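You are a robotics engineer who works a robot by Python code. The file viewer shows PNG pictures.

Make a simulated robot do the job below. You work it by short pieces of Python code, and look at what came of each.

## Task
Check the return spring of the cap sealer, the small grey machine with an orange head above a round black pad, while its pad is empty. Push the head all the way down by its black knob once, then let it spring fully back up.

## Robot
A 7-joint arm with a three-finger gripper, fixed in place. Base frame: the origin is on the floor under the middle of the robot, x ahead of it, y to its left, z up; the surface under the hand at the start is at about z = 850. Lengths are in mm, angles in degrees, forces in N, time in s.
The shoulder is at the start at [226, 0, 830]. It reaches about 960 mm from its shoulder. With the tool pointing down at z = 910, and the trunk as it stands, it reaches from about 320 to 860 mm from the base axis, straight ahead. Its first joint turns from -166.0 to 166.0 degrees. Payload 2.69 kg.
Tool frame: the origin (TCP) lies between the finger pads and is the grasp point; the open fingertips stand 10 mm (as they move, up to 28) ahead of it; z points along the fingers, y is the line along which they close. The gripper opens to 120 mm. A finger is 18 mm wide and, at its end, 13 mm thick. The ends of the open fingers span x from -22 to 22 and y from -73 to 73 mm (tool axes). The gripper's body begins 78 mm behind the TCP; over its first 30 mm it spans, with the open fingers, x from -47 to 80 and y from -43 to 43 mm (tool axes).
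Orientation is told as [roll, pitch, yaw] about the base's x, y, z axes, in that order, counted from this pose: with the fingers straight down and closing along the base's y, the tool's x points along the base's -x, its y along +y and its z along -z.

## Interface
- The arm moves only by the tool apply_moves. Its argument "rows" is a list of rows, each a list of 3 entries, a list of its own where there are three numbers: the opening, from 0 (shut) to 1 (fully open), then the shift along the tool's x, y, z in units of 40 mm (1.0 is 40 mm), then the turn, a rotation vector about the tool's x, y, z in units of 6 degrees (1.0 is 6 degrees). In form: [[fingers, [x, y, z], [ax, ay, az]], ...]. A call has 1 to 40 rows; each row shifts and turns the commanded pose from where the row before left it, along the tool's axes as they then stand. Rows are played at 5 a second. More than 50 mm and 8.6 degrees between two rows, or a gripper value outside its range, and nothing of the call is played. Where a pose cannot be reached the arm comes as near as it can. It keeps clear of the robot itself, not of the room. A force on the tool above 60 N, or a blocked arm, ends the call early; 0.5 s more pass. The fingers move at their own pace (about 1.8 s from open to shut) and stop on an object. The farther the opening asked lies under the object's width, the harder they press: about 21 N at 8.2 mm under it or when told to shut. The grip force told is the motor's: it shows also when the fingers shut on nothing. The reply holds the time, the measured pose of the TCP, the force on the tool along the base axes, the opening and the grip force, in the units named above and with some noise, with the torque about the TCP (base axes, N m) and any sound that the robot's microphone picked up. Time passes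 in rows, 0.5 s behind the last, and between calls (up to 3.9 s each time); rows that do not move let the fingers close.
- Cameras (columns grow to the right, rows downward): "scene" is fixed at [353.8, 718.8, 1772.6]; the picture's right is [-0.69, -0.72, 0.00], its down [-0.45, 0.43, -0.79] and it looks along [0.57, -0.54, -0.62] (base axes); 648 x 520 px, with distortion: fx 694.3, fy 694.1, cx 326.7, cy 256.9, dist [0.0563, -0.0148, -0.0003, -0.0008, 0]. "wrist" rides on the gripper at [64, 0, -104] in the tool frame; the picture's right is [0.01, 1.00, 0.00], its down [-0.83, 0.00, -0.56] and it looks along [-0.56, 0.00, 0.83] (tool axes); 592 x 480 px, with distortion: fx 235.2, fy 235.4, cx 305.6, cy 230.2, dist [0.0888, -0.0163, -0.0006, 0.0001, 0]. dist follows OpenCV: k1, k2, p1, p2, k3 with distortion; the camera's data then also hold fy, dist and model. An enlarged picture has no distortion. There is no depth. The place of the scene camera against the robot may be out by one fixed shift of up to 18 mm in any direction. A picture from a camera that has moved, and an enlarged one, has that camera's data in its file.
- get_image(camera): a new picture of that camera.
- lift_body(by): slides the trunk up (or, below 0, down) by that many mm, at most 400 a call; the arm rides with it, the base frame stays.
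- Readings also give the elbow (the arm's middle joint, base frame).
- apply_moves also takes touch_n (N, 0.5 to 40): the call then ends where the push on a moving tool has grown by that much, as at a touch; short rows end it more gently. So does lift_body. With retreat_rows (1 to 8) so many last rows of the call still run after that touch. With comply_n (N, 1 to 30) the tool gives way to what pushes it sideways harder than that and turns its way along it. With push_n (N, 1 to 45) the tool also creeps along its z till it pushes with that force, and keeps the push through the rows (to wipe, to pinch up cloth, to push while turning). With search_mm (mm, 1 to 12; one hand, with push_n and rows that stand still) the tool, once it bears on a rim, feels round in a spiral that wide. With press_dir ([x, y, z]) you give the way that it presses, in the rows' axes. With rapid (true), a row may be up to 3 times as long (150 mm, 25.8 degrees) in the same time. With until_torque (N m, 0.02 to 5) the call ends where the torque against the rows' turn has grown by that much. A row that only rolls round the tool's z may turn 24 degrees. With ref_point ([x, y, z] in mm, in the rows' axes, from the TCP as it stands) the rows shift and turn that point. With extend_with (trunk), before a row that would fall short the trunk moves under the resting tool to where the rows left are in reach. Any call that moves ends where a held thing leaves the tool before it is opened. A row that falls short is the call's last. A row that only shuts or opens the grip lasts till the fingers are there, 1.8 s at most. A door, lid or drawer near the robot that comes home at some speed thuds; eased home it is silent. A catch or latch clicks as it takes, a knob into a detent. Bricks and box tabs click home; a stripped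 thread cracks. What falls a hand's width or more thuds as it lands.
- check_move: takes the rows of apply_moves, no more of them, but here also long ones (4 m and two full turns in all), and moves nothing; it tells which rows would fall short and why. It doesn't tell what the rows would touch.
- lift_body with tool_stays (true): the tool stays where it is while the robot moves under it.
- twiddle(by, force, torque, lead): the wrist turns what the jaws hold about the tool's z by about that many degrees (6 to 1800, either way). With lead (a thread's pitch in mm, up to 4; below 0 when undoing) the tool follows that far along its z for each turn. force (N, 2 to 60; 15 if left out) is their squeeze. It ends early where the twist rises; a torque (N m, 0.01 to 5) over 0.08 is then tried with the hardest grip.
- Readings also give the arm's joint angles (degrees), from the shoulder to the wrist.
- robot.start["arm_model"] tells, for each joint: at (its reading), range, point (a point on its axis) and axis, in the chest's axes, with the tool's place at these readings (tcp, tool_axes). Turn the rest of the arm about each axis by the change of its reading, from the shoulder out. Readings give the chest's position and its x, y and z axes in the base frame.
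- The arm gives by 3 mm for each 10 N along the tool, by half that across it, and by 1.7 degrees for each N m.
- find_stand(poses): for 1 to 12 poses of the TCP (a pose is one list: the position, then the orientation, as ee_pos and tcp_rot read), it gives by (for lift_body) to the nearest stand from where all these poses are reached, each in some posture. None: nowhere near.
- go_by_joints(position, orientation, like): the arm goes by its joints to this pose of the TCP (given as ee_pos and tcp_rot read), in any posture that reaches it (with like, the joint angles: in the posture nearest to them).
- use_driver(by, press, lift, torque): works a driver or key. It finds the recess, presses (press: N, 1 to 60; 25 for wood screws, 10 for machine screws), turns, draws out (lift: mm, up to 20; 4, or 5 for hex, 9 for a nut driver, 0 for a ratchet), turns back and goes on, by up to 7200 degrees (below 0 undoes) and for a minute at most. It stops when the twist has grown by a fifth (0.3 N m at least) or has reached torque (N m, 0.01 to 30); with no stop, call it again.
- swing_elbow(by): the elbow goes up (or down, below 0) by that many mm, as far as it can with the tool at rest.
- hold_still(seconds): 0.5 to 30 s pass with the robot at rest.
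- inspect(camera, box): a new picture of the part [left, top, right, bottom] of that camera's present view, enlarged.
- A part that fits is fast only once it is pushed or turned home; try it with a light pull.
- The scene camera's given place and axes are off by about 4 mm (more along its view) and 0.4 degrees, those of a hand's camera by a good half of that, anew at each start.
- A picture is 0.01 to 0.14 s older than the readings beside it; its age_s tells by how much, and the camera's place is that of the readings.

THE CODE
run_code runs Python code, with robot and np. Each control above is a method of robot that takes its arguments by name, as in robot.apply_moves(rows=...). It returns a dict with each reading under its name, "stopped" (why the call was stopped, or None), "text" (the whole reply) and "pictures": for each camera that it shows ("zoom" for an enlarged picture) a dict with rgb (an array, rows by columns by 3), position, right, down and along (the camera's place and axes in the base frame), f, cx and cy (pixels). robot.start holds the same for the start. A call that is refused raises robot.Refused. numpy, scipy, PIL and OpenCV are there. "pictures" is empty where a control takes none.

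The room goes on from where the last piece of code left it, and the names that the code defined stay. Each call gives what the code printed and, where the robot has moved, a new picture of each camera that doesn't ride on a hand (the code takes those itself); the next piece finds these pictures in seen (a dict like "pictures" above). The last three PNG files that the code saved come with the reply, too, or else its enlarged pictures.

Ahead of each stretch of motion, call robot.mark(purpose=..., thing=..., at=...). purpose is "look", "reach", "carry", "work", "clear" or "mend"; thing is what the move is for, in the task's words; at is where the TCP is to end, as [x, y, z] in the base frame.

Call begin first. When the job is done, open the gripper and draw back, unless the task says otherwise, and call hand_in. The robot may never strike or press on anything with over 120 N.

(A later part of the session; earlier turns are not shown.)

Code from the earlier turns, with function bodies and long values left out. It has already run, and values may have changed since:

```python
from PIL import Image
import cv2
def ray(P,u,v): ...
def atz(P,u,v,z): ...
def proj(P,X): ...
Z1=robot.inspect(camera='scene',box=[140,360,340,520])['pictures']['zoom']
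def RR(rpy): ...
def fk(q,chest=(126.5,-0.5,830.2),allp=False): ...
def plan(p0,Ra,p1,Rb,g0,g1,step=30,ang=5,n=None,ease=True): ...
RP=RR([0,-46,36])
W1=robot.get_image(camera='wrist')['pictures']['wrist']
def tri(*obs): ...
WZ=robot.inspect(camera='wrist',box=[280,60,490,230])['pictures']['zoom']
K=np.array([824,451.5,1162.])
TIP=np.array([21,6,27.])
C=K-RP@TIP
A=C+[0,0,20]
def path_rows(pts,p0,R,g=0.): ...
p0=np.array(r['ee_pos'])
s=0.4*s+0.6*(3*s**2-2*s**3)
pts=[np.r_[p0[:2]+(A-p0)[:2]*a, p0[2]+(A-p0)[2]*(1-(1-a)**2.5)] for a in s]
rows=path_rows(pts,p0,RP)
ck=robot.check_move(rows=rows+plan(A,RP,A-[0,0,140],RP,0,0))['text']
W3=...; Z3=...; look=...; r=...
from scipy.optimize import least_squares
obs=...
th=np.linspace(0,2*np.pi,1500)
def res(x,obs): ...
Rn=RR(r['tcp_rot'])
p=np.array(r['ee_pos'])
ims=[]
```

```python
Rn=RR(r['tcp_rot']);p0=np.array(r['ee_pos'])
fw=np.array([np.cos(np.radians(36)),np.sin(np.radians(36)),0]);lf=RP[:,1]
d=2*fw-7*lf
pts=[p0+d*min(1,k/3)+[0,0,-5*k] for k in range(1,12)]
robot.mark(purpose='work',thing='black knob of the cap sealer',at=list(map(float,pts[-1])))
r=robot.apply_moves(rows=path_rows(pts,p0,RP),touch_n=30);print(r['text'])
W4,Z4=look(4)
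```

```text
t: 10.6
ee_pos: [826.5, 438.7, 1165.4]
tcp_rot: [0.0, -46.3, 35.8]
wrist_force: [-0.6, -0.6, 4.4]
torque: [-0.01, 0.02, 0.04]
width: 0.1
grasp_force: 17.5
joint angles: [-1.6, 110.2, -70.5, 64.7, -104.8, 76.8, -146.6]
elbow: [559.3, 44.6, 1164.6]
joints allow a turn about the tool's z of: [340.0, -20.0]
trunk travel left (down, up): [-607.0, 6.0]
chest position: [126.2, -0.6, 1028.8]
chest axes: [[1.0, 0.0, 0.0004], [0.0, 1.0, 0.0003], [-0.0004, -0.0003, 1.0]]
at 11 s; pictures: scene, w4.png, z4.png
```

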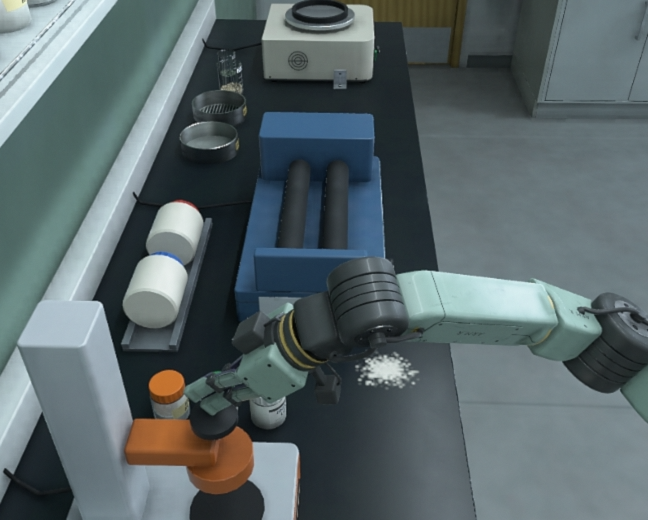

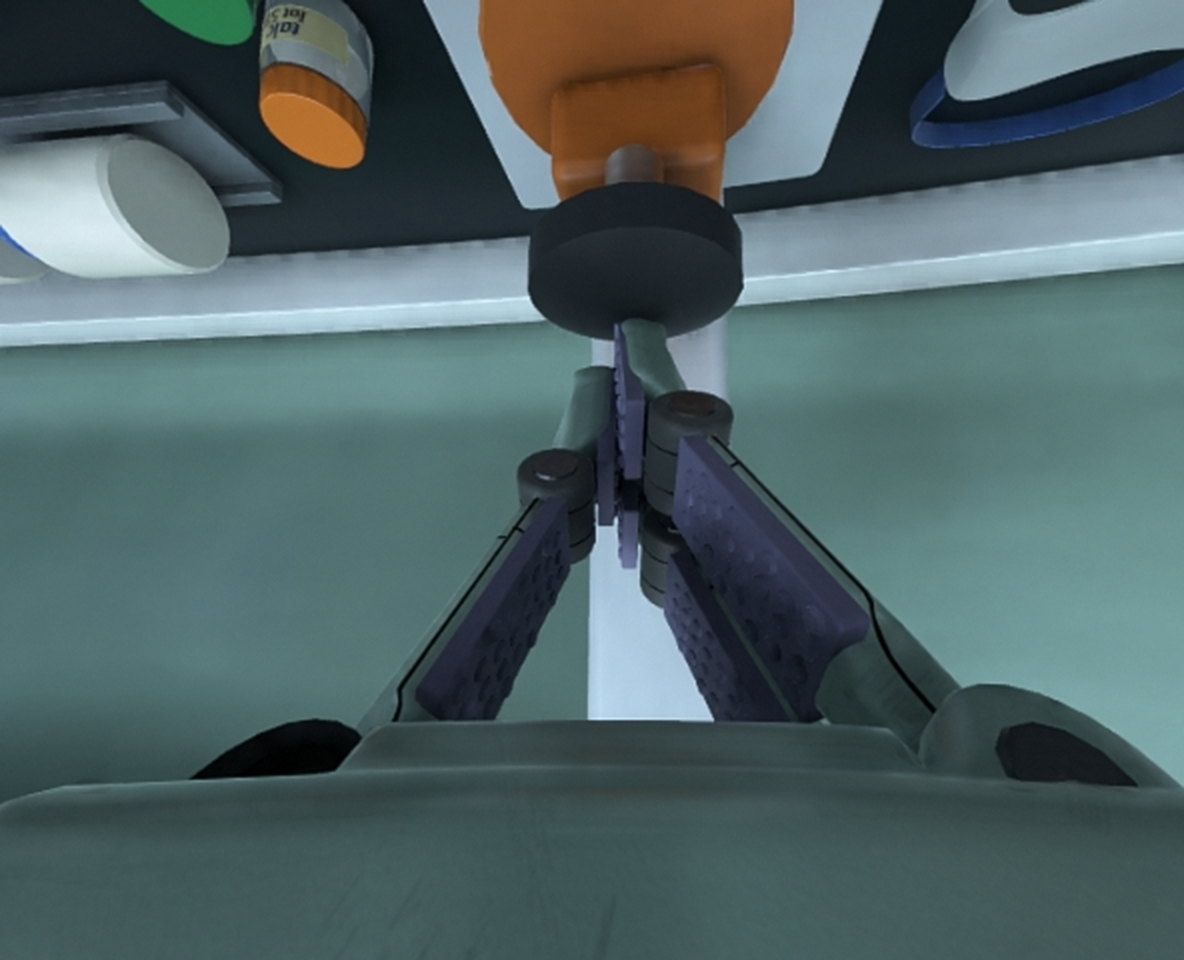

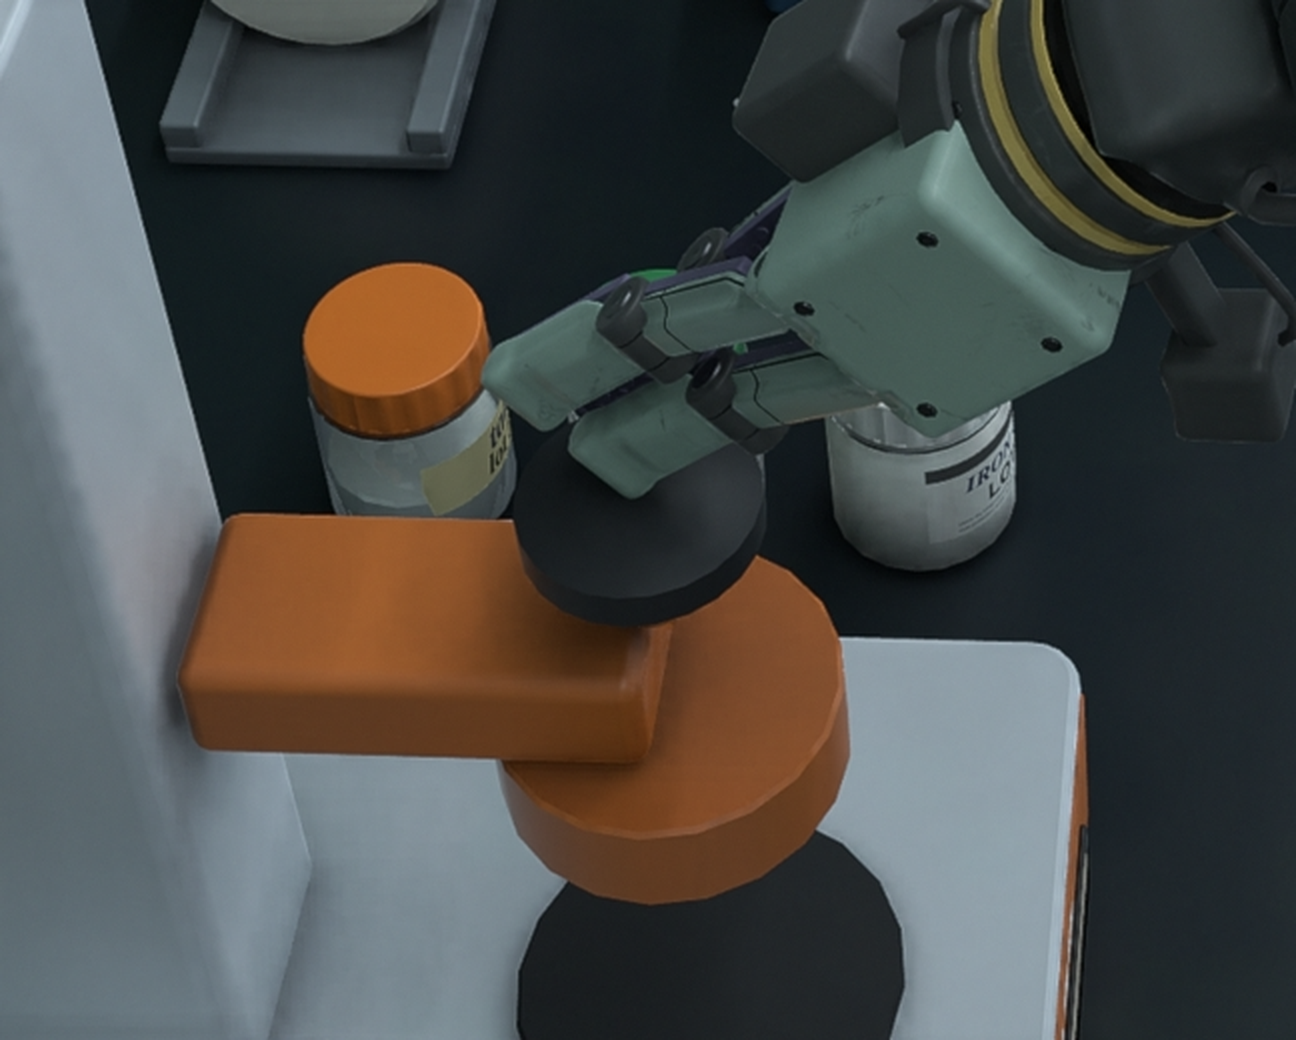

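```python
p0=np.array(r['ee_pos'])
pts=[p0+[0,0,-3.5*k] for k in range(1,31)]
robot.mark(purpose='work',thing='black knob of the cap sealer',at=[826,438,1085])
r=robot.apply_moves(rows=path_rows(pts,p0,RP),touch_n=14);print(r['text'])
W5,Z5=look(5)
```

```text
t: 13.5
ee_pos: [826.9, 438.8, 1140.0]
tcp_rot: [-0.2, -46.8, 36.0]
wrist_force: [0.6, -0.5, 6.8]
torque: [0.03, -0.06, 0.0]
width: 0.1
grasp_force: 17.4
joint angles: [-0.1, 107.6, -70.8, 68.9, -107.1, 75.7, -144.2]
elbow: [565.2, 32.6, 1150.3]
joints allow a turn about the tool's z of: [340.0, -30.0]
trunk travel left (down, up): [-608.0, 6.0]
chest position: [125.7, 0.2, 1030.5]
chest axes: [[1.0, 0.0, 0.0006], [0.0, 1.0, 0.0004], [-0.0006, -0.0004, 1.0]]
stopped in row 12: the force on the tool changed by as much as was asked; the commanded pose now lies on the row's line, as far along as the tool got
at 13 s; pictures: scene, w5.png, z5.png
```

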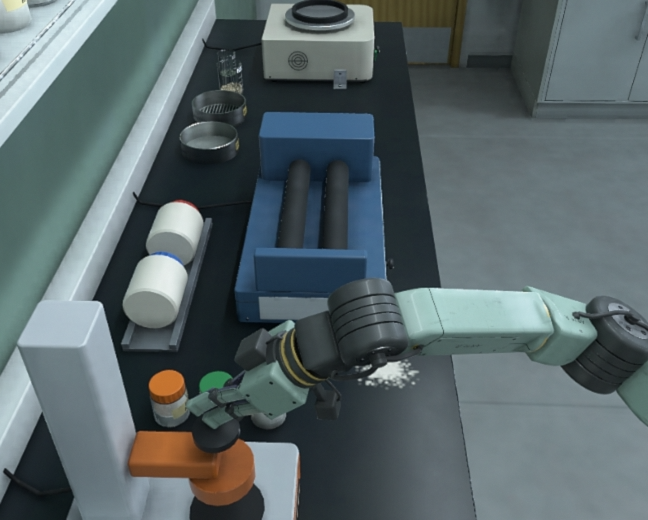

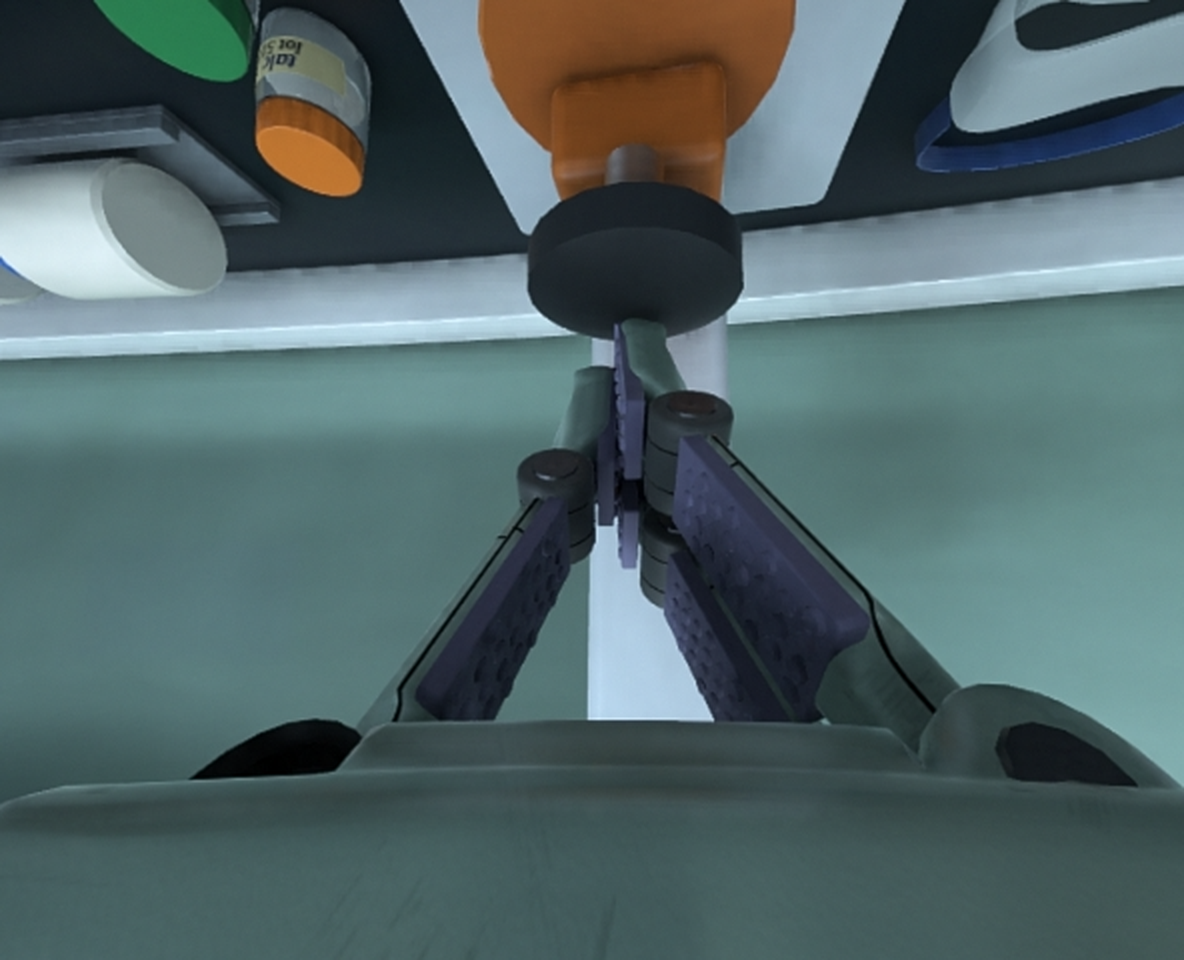

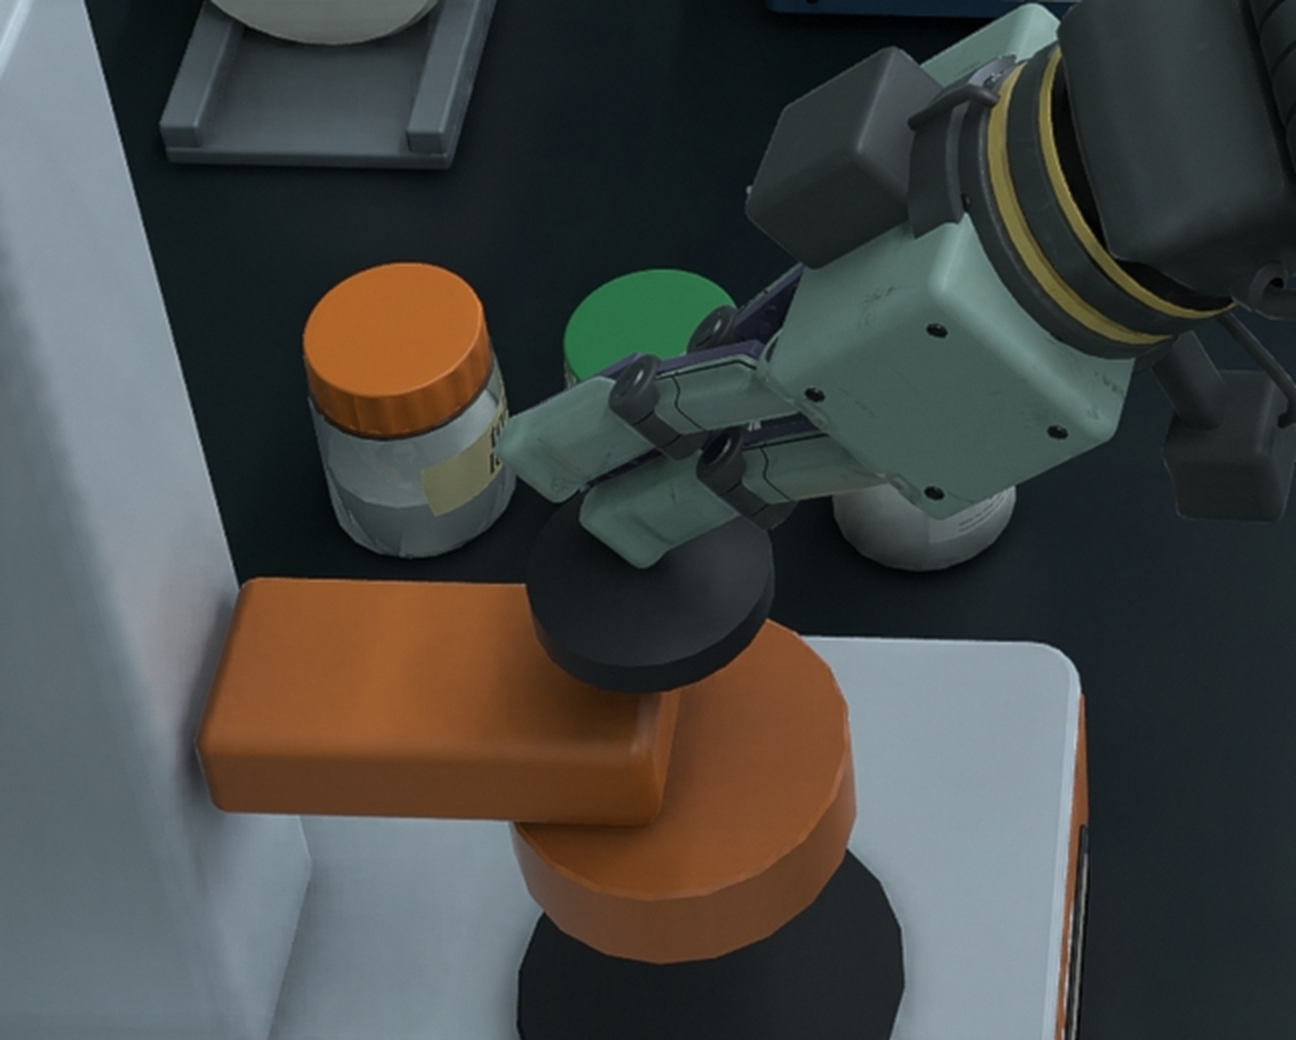

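```python
p0=np.array(r['ee_pos'])
pts=[p0+[0,0,-2.25*k] for k in range(1,5)]
robot.mark(purpose='work',thing='black knob of the cap sealer',at=[827,439,1139])
r=robot.apply_moves(rows=path_rows(pts,p0,RP),touch_n=25);print(r['text'])
W6,Z6=look(6)
def headpos(Z):
    a=Z['rgb'].astype(float);m=(a[...,0]>1.4*a[...,1])&(a[...,0]>60)
    sub=m[:,125:145];ys=np.where(sub.mean(1)>0.5)[0];return ys.min(),ys.max(),round(float(np.where(sub)[0].mean()),2)
print([headpos(Z) for Z in (Z3,Z4,Z5,Z6)])
```

```text
t: 14.5
ee_pos: [826.8, 439.2, 1137.2]
tcp_rot: [-0.1, -47.3, 36.0]
wrist_force: [3.1, 2.3, 17.6]
torque: [0.19, -0.13, -0.01]
width: 0.1
grasp_force: 16.7
joint angles: [0.5, 107.2, -71.0, 70.0, -107.7, 75.0, -143.5]
elbow: [564.7, 31.2, 1149.8]
joints allow a turn about the tool's z of: [340.0, -30.0]
trunk travel left (down, up): [-608.0, 6.0]
chest position: [125.4, -0.4, 1031.0]
chest axes: [[1.0, 0.0, 0.0014], [0.0, 1.0, 0.0006], [-0.0014, -0.0006, 1.0]]
[(np.int64(211), np.int64(330), 270.55), (np.int64(256), np.int64(374), 315.2), (np.int64(289), np.int64(405), 346.82), (np.int64(293), np.int64(408), 350.32)]
at 15 s; pictures: scene, w6.png, z6.png
```

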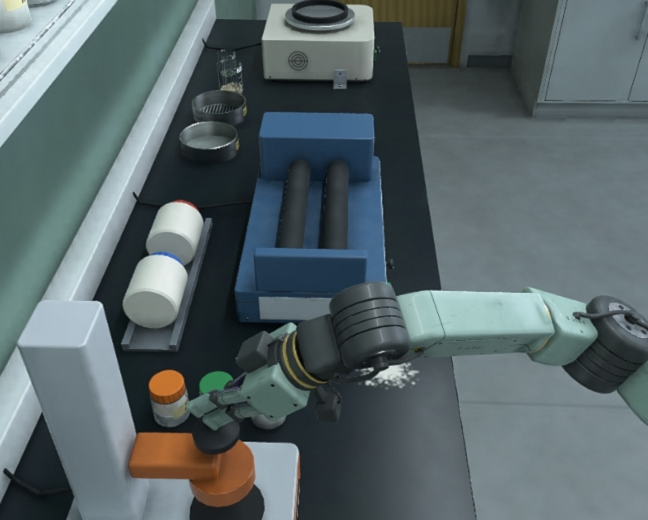

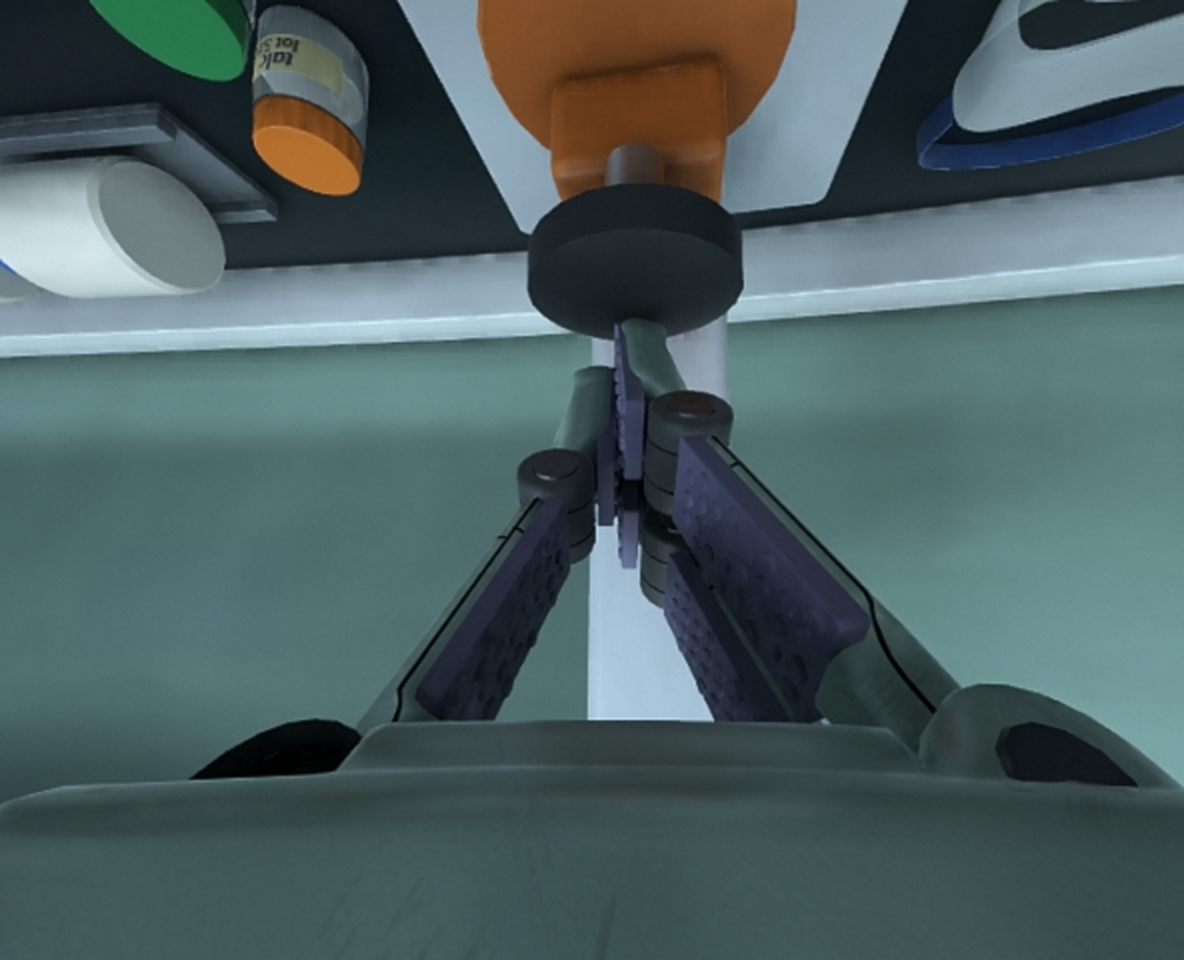

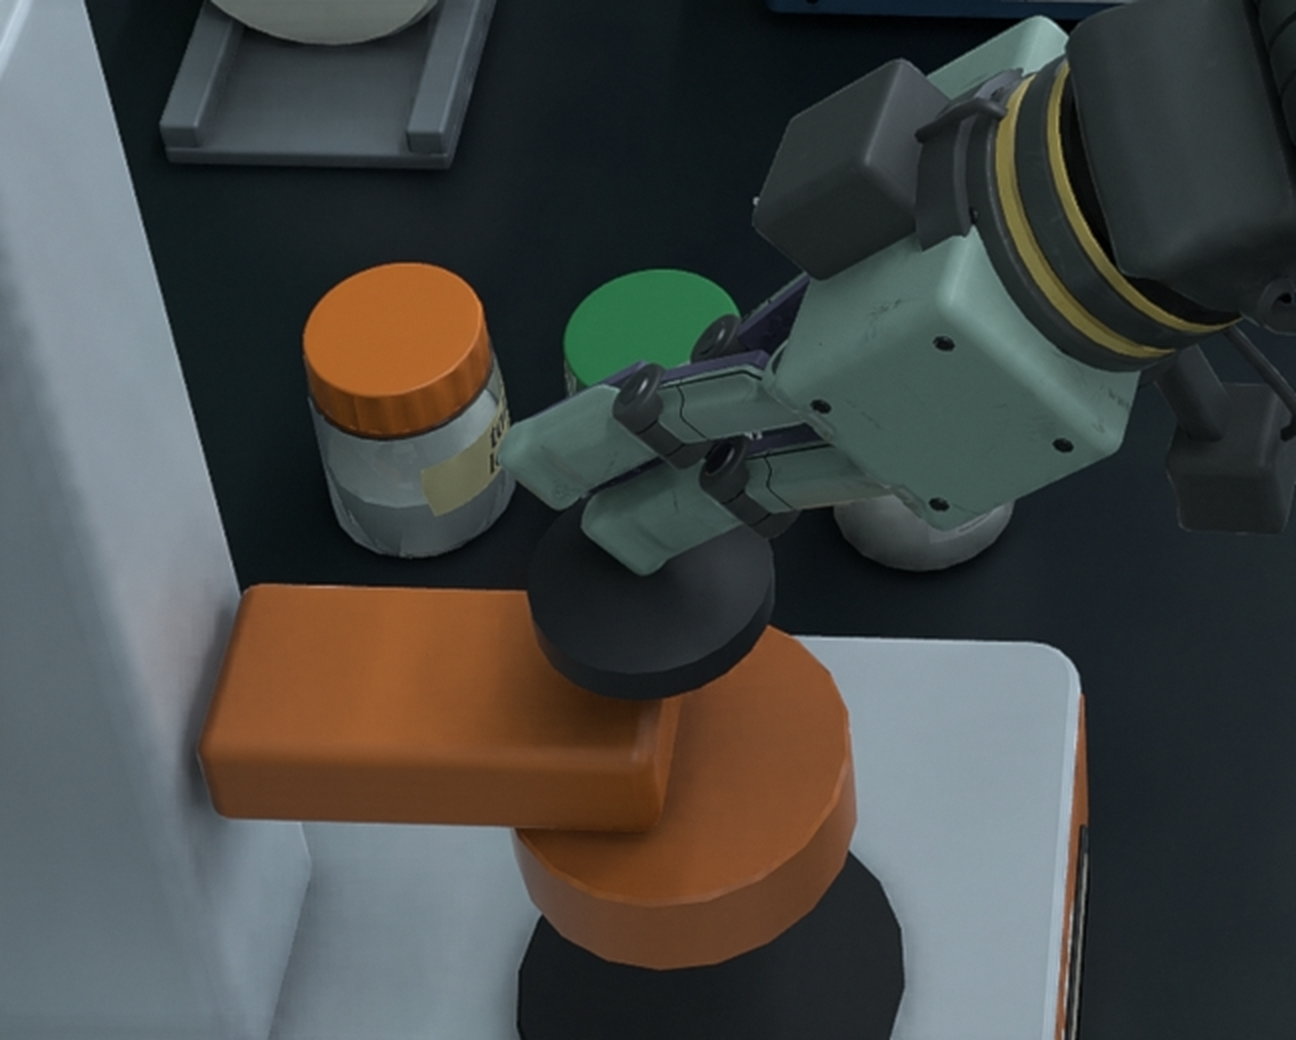

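```python
p0=np.array(r['ee_pos'])
pts=[p0+[0,0,-2.5*k] for k in range(1,3)]
robot.mark(purpose='work',thing='black knob of the cap sealer',at=[827,439,1137])
r=robot.apply_moves(rows=path_rows(pts,p0,RP),touch_n=22);print(r['text'])
W7,Z7=look(7)
print([headpos(Z) for Z in (Z3,Z6,Z7)])
```

```text
t: 15.2
ee_pos: [826.5, 439.0, 1137.1]
tcp_rot: [-0.1, -47.9, 36.0]
wrist_force: [5.2, 3.5, 25.5]
torque: [0.23, -0.25, -0.03]
width: 0.1
grasp_force: 17.9
joint angles: [0.8, 107.0, -71.0, 70.8, -108.1, 74.4, -143.0]
elbow: [566.9, 28.5, 1147.1]
joints allow a turn about the tool's z of: [340.0, -30.0]
trunk travel left (down, up): [-608.0, 6.0]
chest position: [125.0, -0.6, 1031.0]
chest axes: [[1.0, 0.0, 0.0019], [0.0, 1.0, 0.001], [-0.0019, -0.001, 1.0]]
[(np.int64(211), np.int64(330), 270.55), (np.int64(293), np.int64(408), 350.32), (np.int64(292), np.int64(408), 350.22)]
at 15 s; pictures: scene, w7.png, z7.png
```

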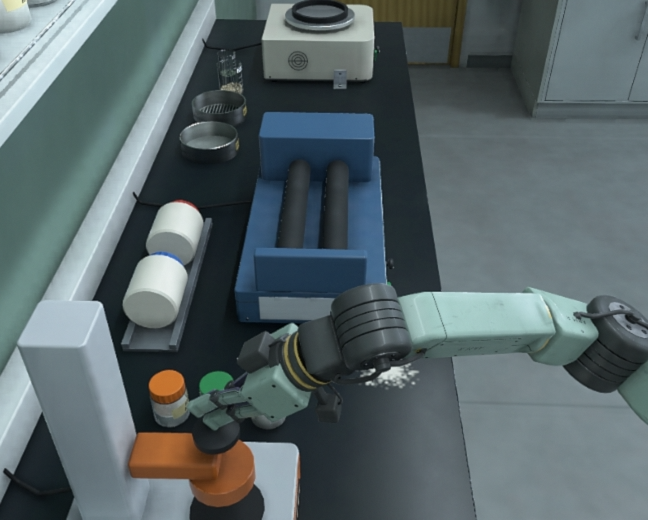

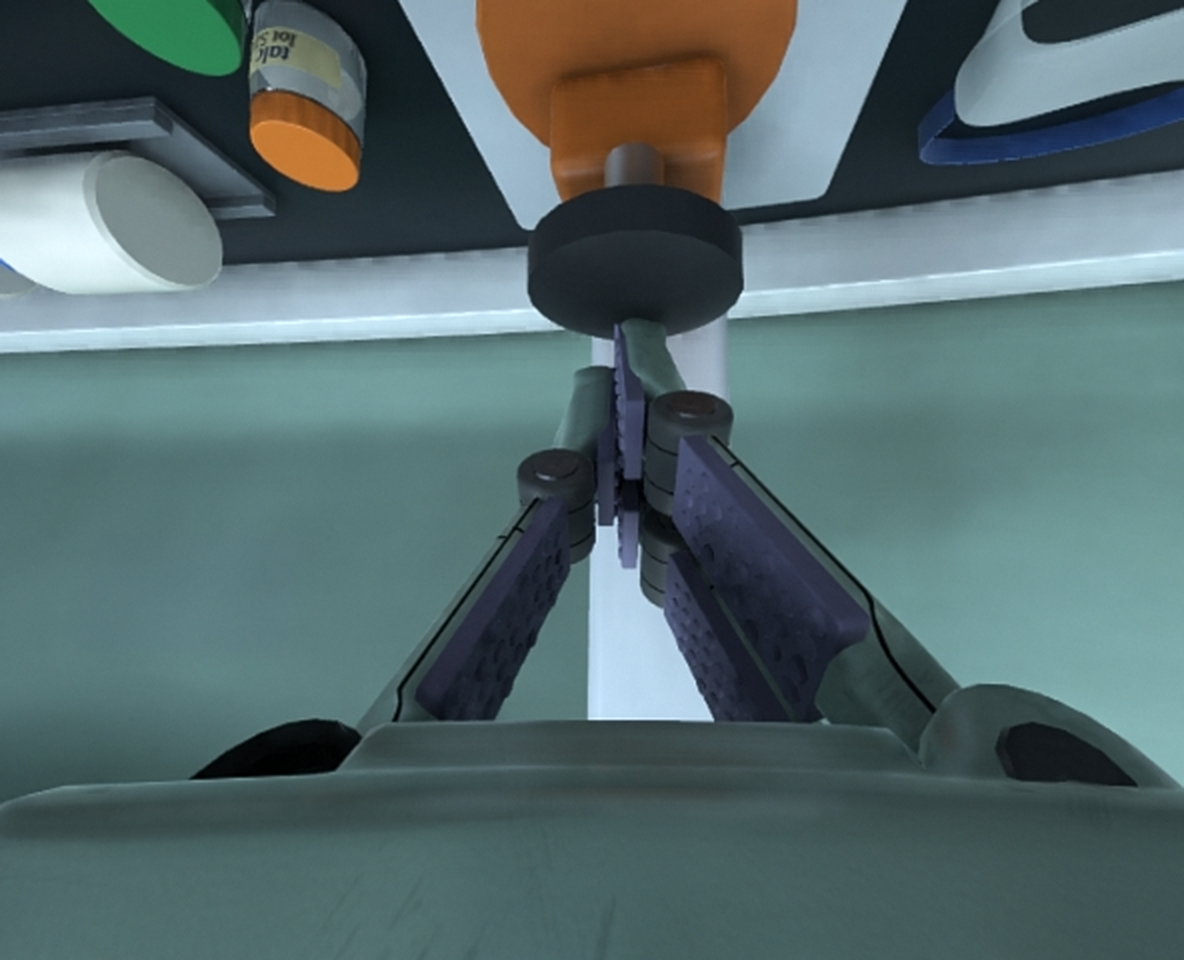

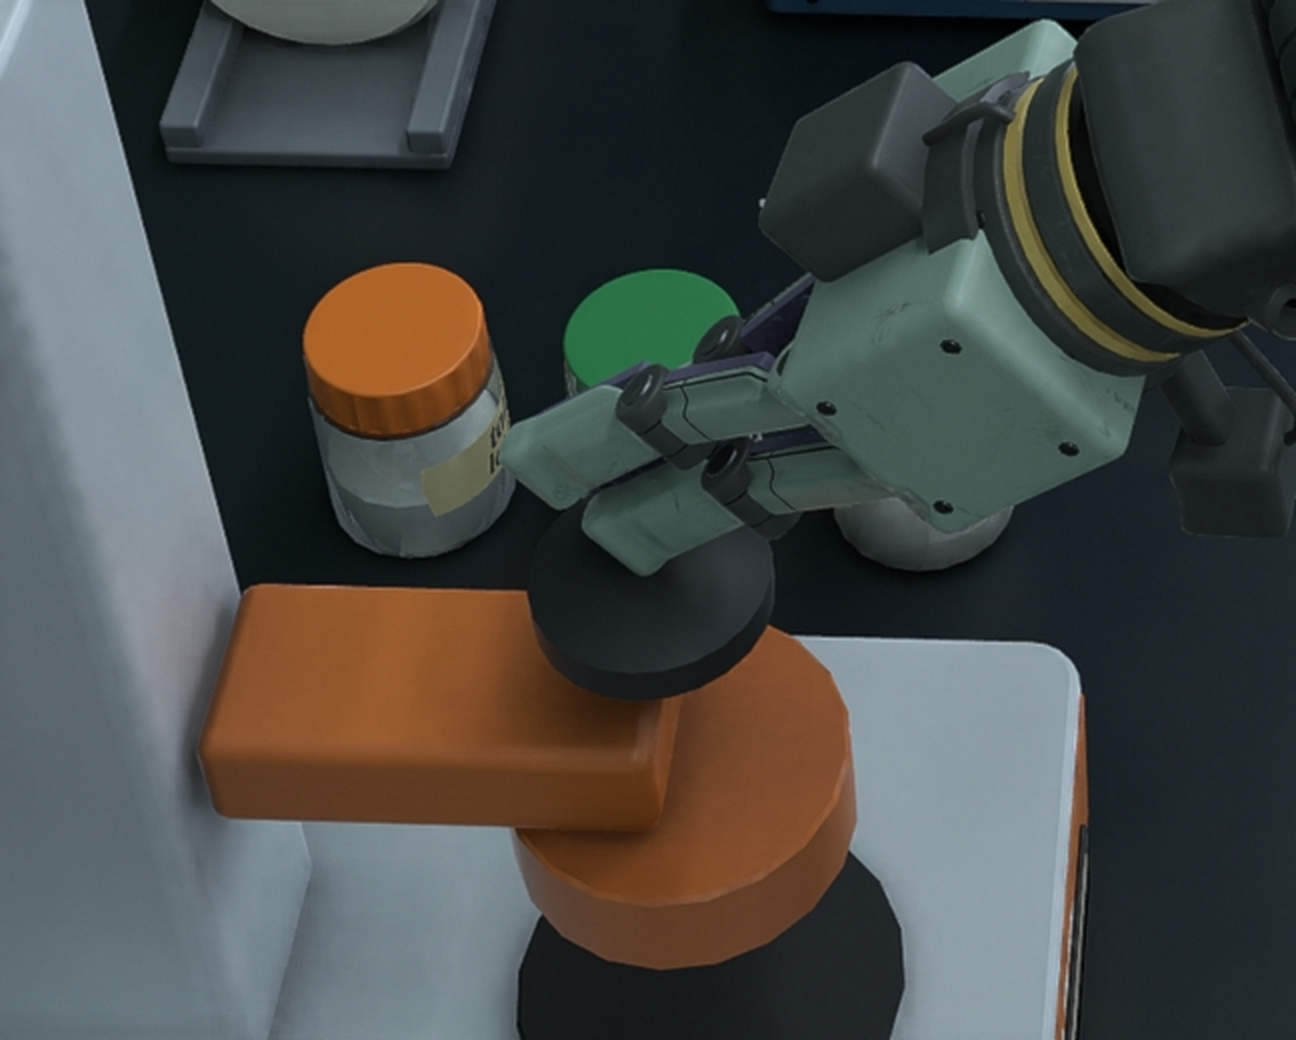

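```python
p0=np.array([826.5,438.5,1123.])
prof=[(0,8,0),(0,20,0),(0,34,0),(0,48,0),(0,62,0),(0,75,0),(1,87,0),(8,98,.1),(22,107,.25),(41,113,.4),(62,117,.55),(83,120,.7),(102,122,.85),(118,123,1),(129,124,1),(135,124,1)]
pts=[p0-fw*b+[0,0,u] for b,u,g in prof]
rows=path_rows(pts,p0,RP)
for row,pr in zip(rows,prof): row[0]=pr[2]
ck=robot.check_move(rows=rows)['text'];print(ck)
if 'every row' in ck:
    robot.mark(purpose='clear',thing='black knob of the cap sealer',at=list(map(float,pts[-1])))
    r=robot.apply_moves(rows=rows);print(r['text'])
    W8,Z8=look(8)
    print([headpos(Z) for Z in (Z3,Z8)])
```

```text
every row is in reach
t: 18.8
ee_pos: [718.0, 359.2, 1245.9]
tcp_rot: [-0.2, -46.0, 36.1]
wrist_force: [0.2, 0.9, -0.5]
torque: [0.0, 0.01, 0.0]
width: 119.6
grasp_force: 0.1
joint angles: [10.5, 114.1, -55.2, 84.4, -100.0, 91.8, -138.3]
elbow: [545.8, -28.4, 1195.2]
joints allow a turn about the tool's z of: [320.0, -30.0]
trunk travel left (down, up): [-608.0, 6.0]
chest position: [125.4, -0.5, 1031.6]
chest axes: [[1.0, 0.0, 0.0], [0.0, 1.0, 0.0001], [0.0, -0.0001, 1.0]]
[(np.int64(211), np.int64(330), 270.55), (np.int64(211), np.int64(330), 270.57)]
at 19 s; pictures: scene, w8.png, z8.png
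```

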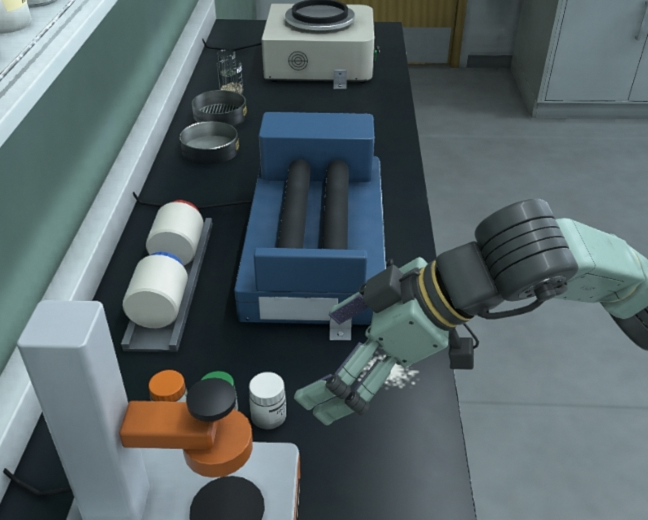

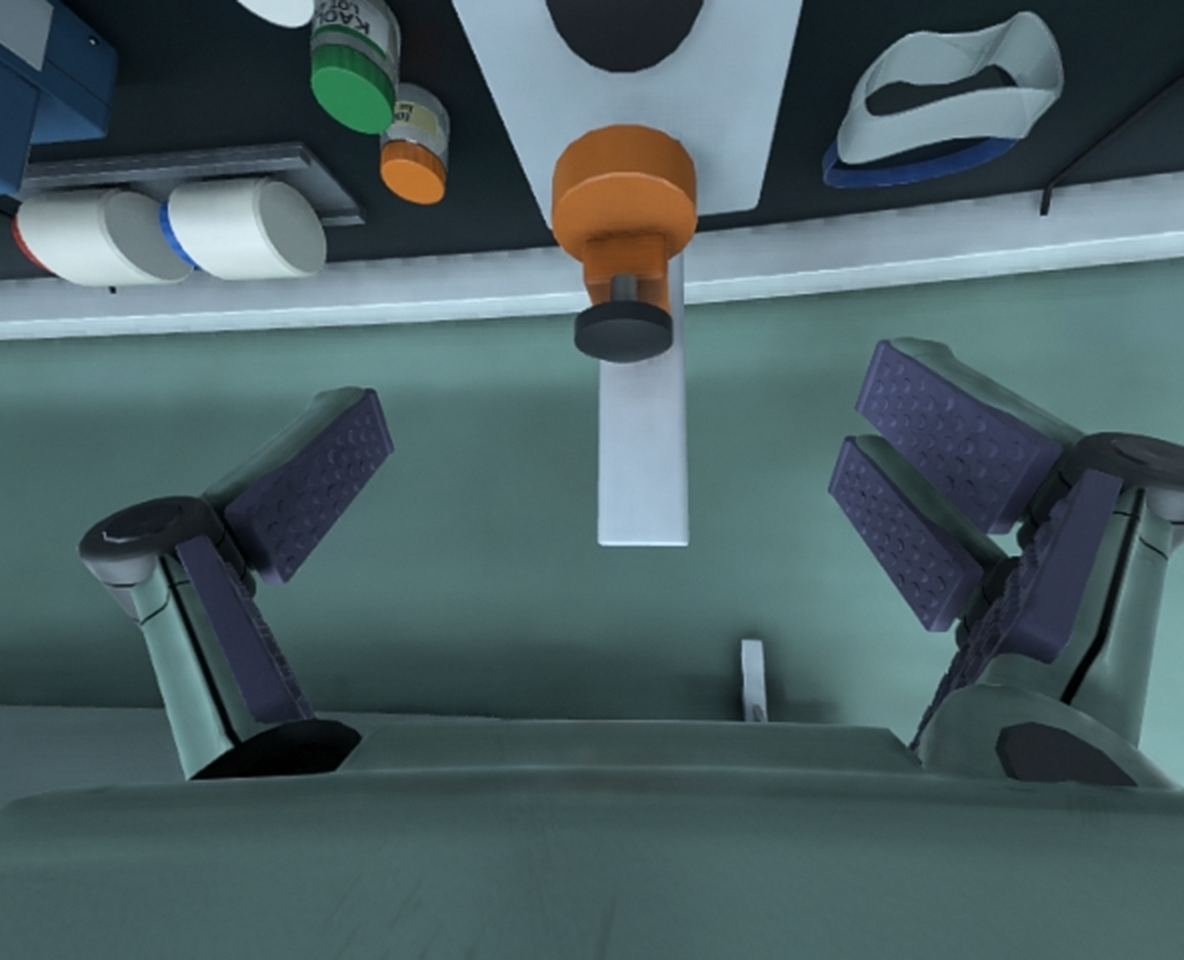

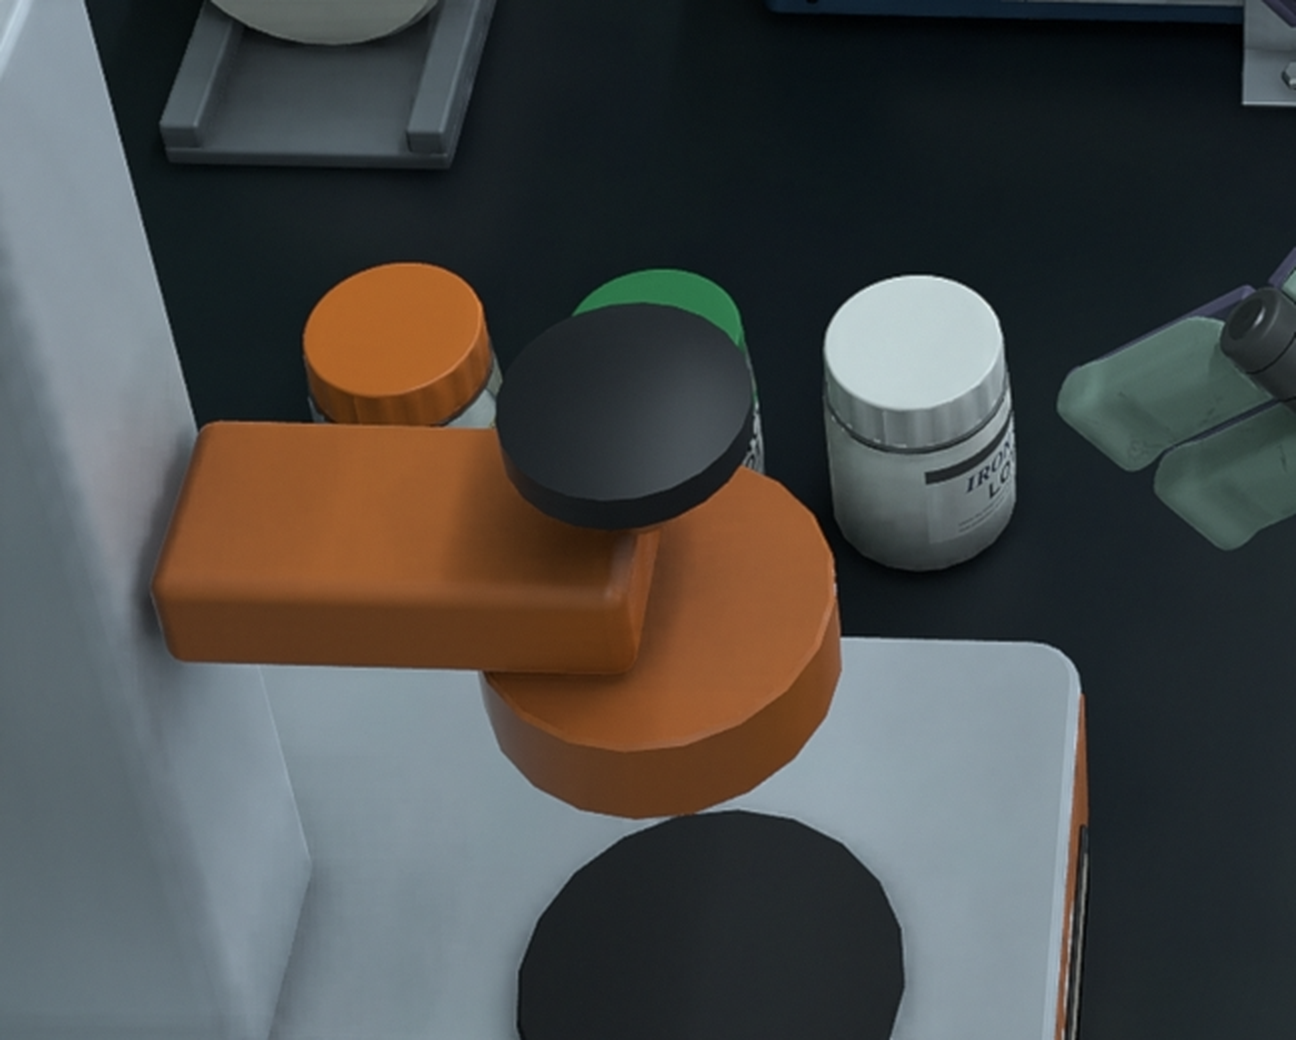

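Request:
hand_in()

```text
Handed in.
```

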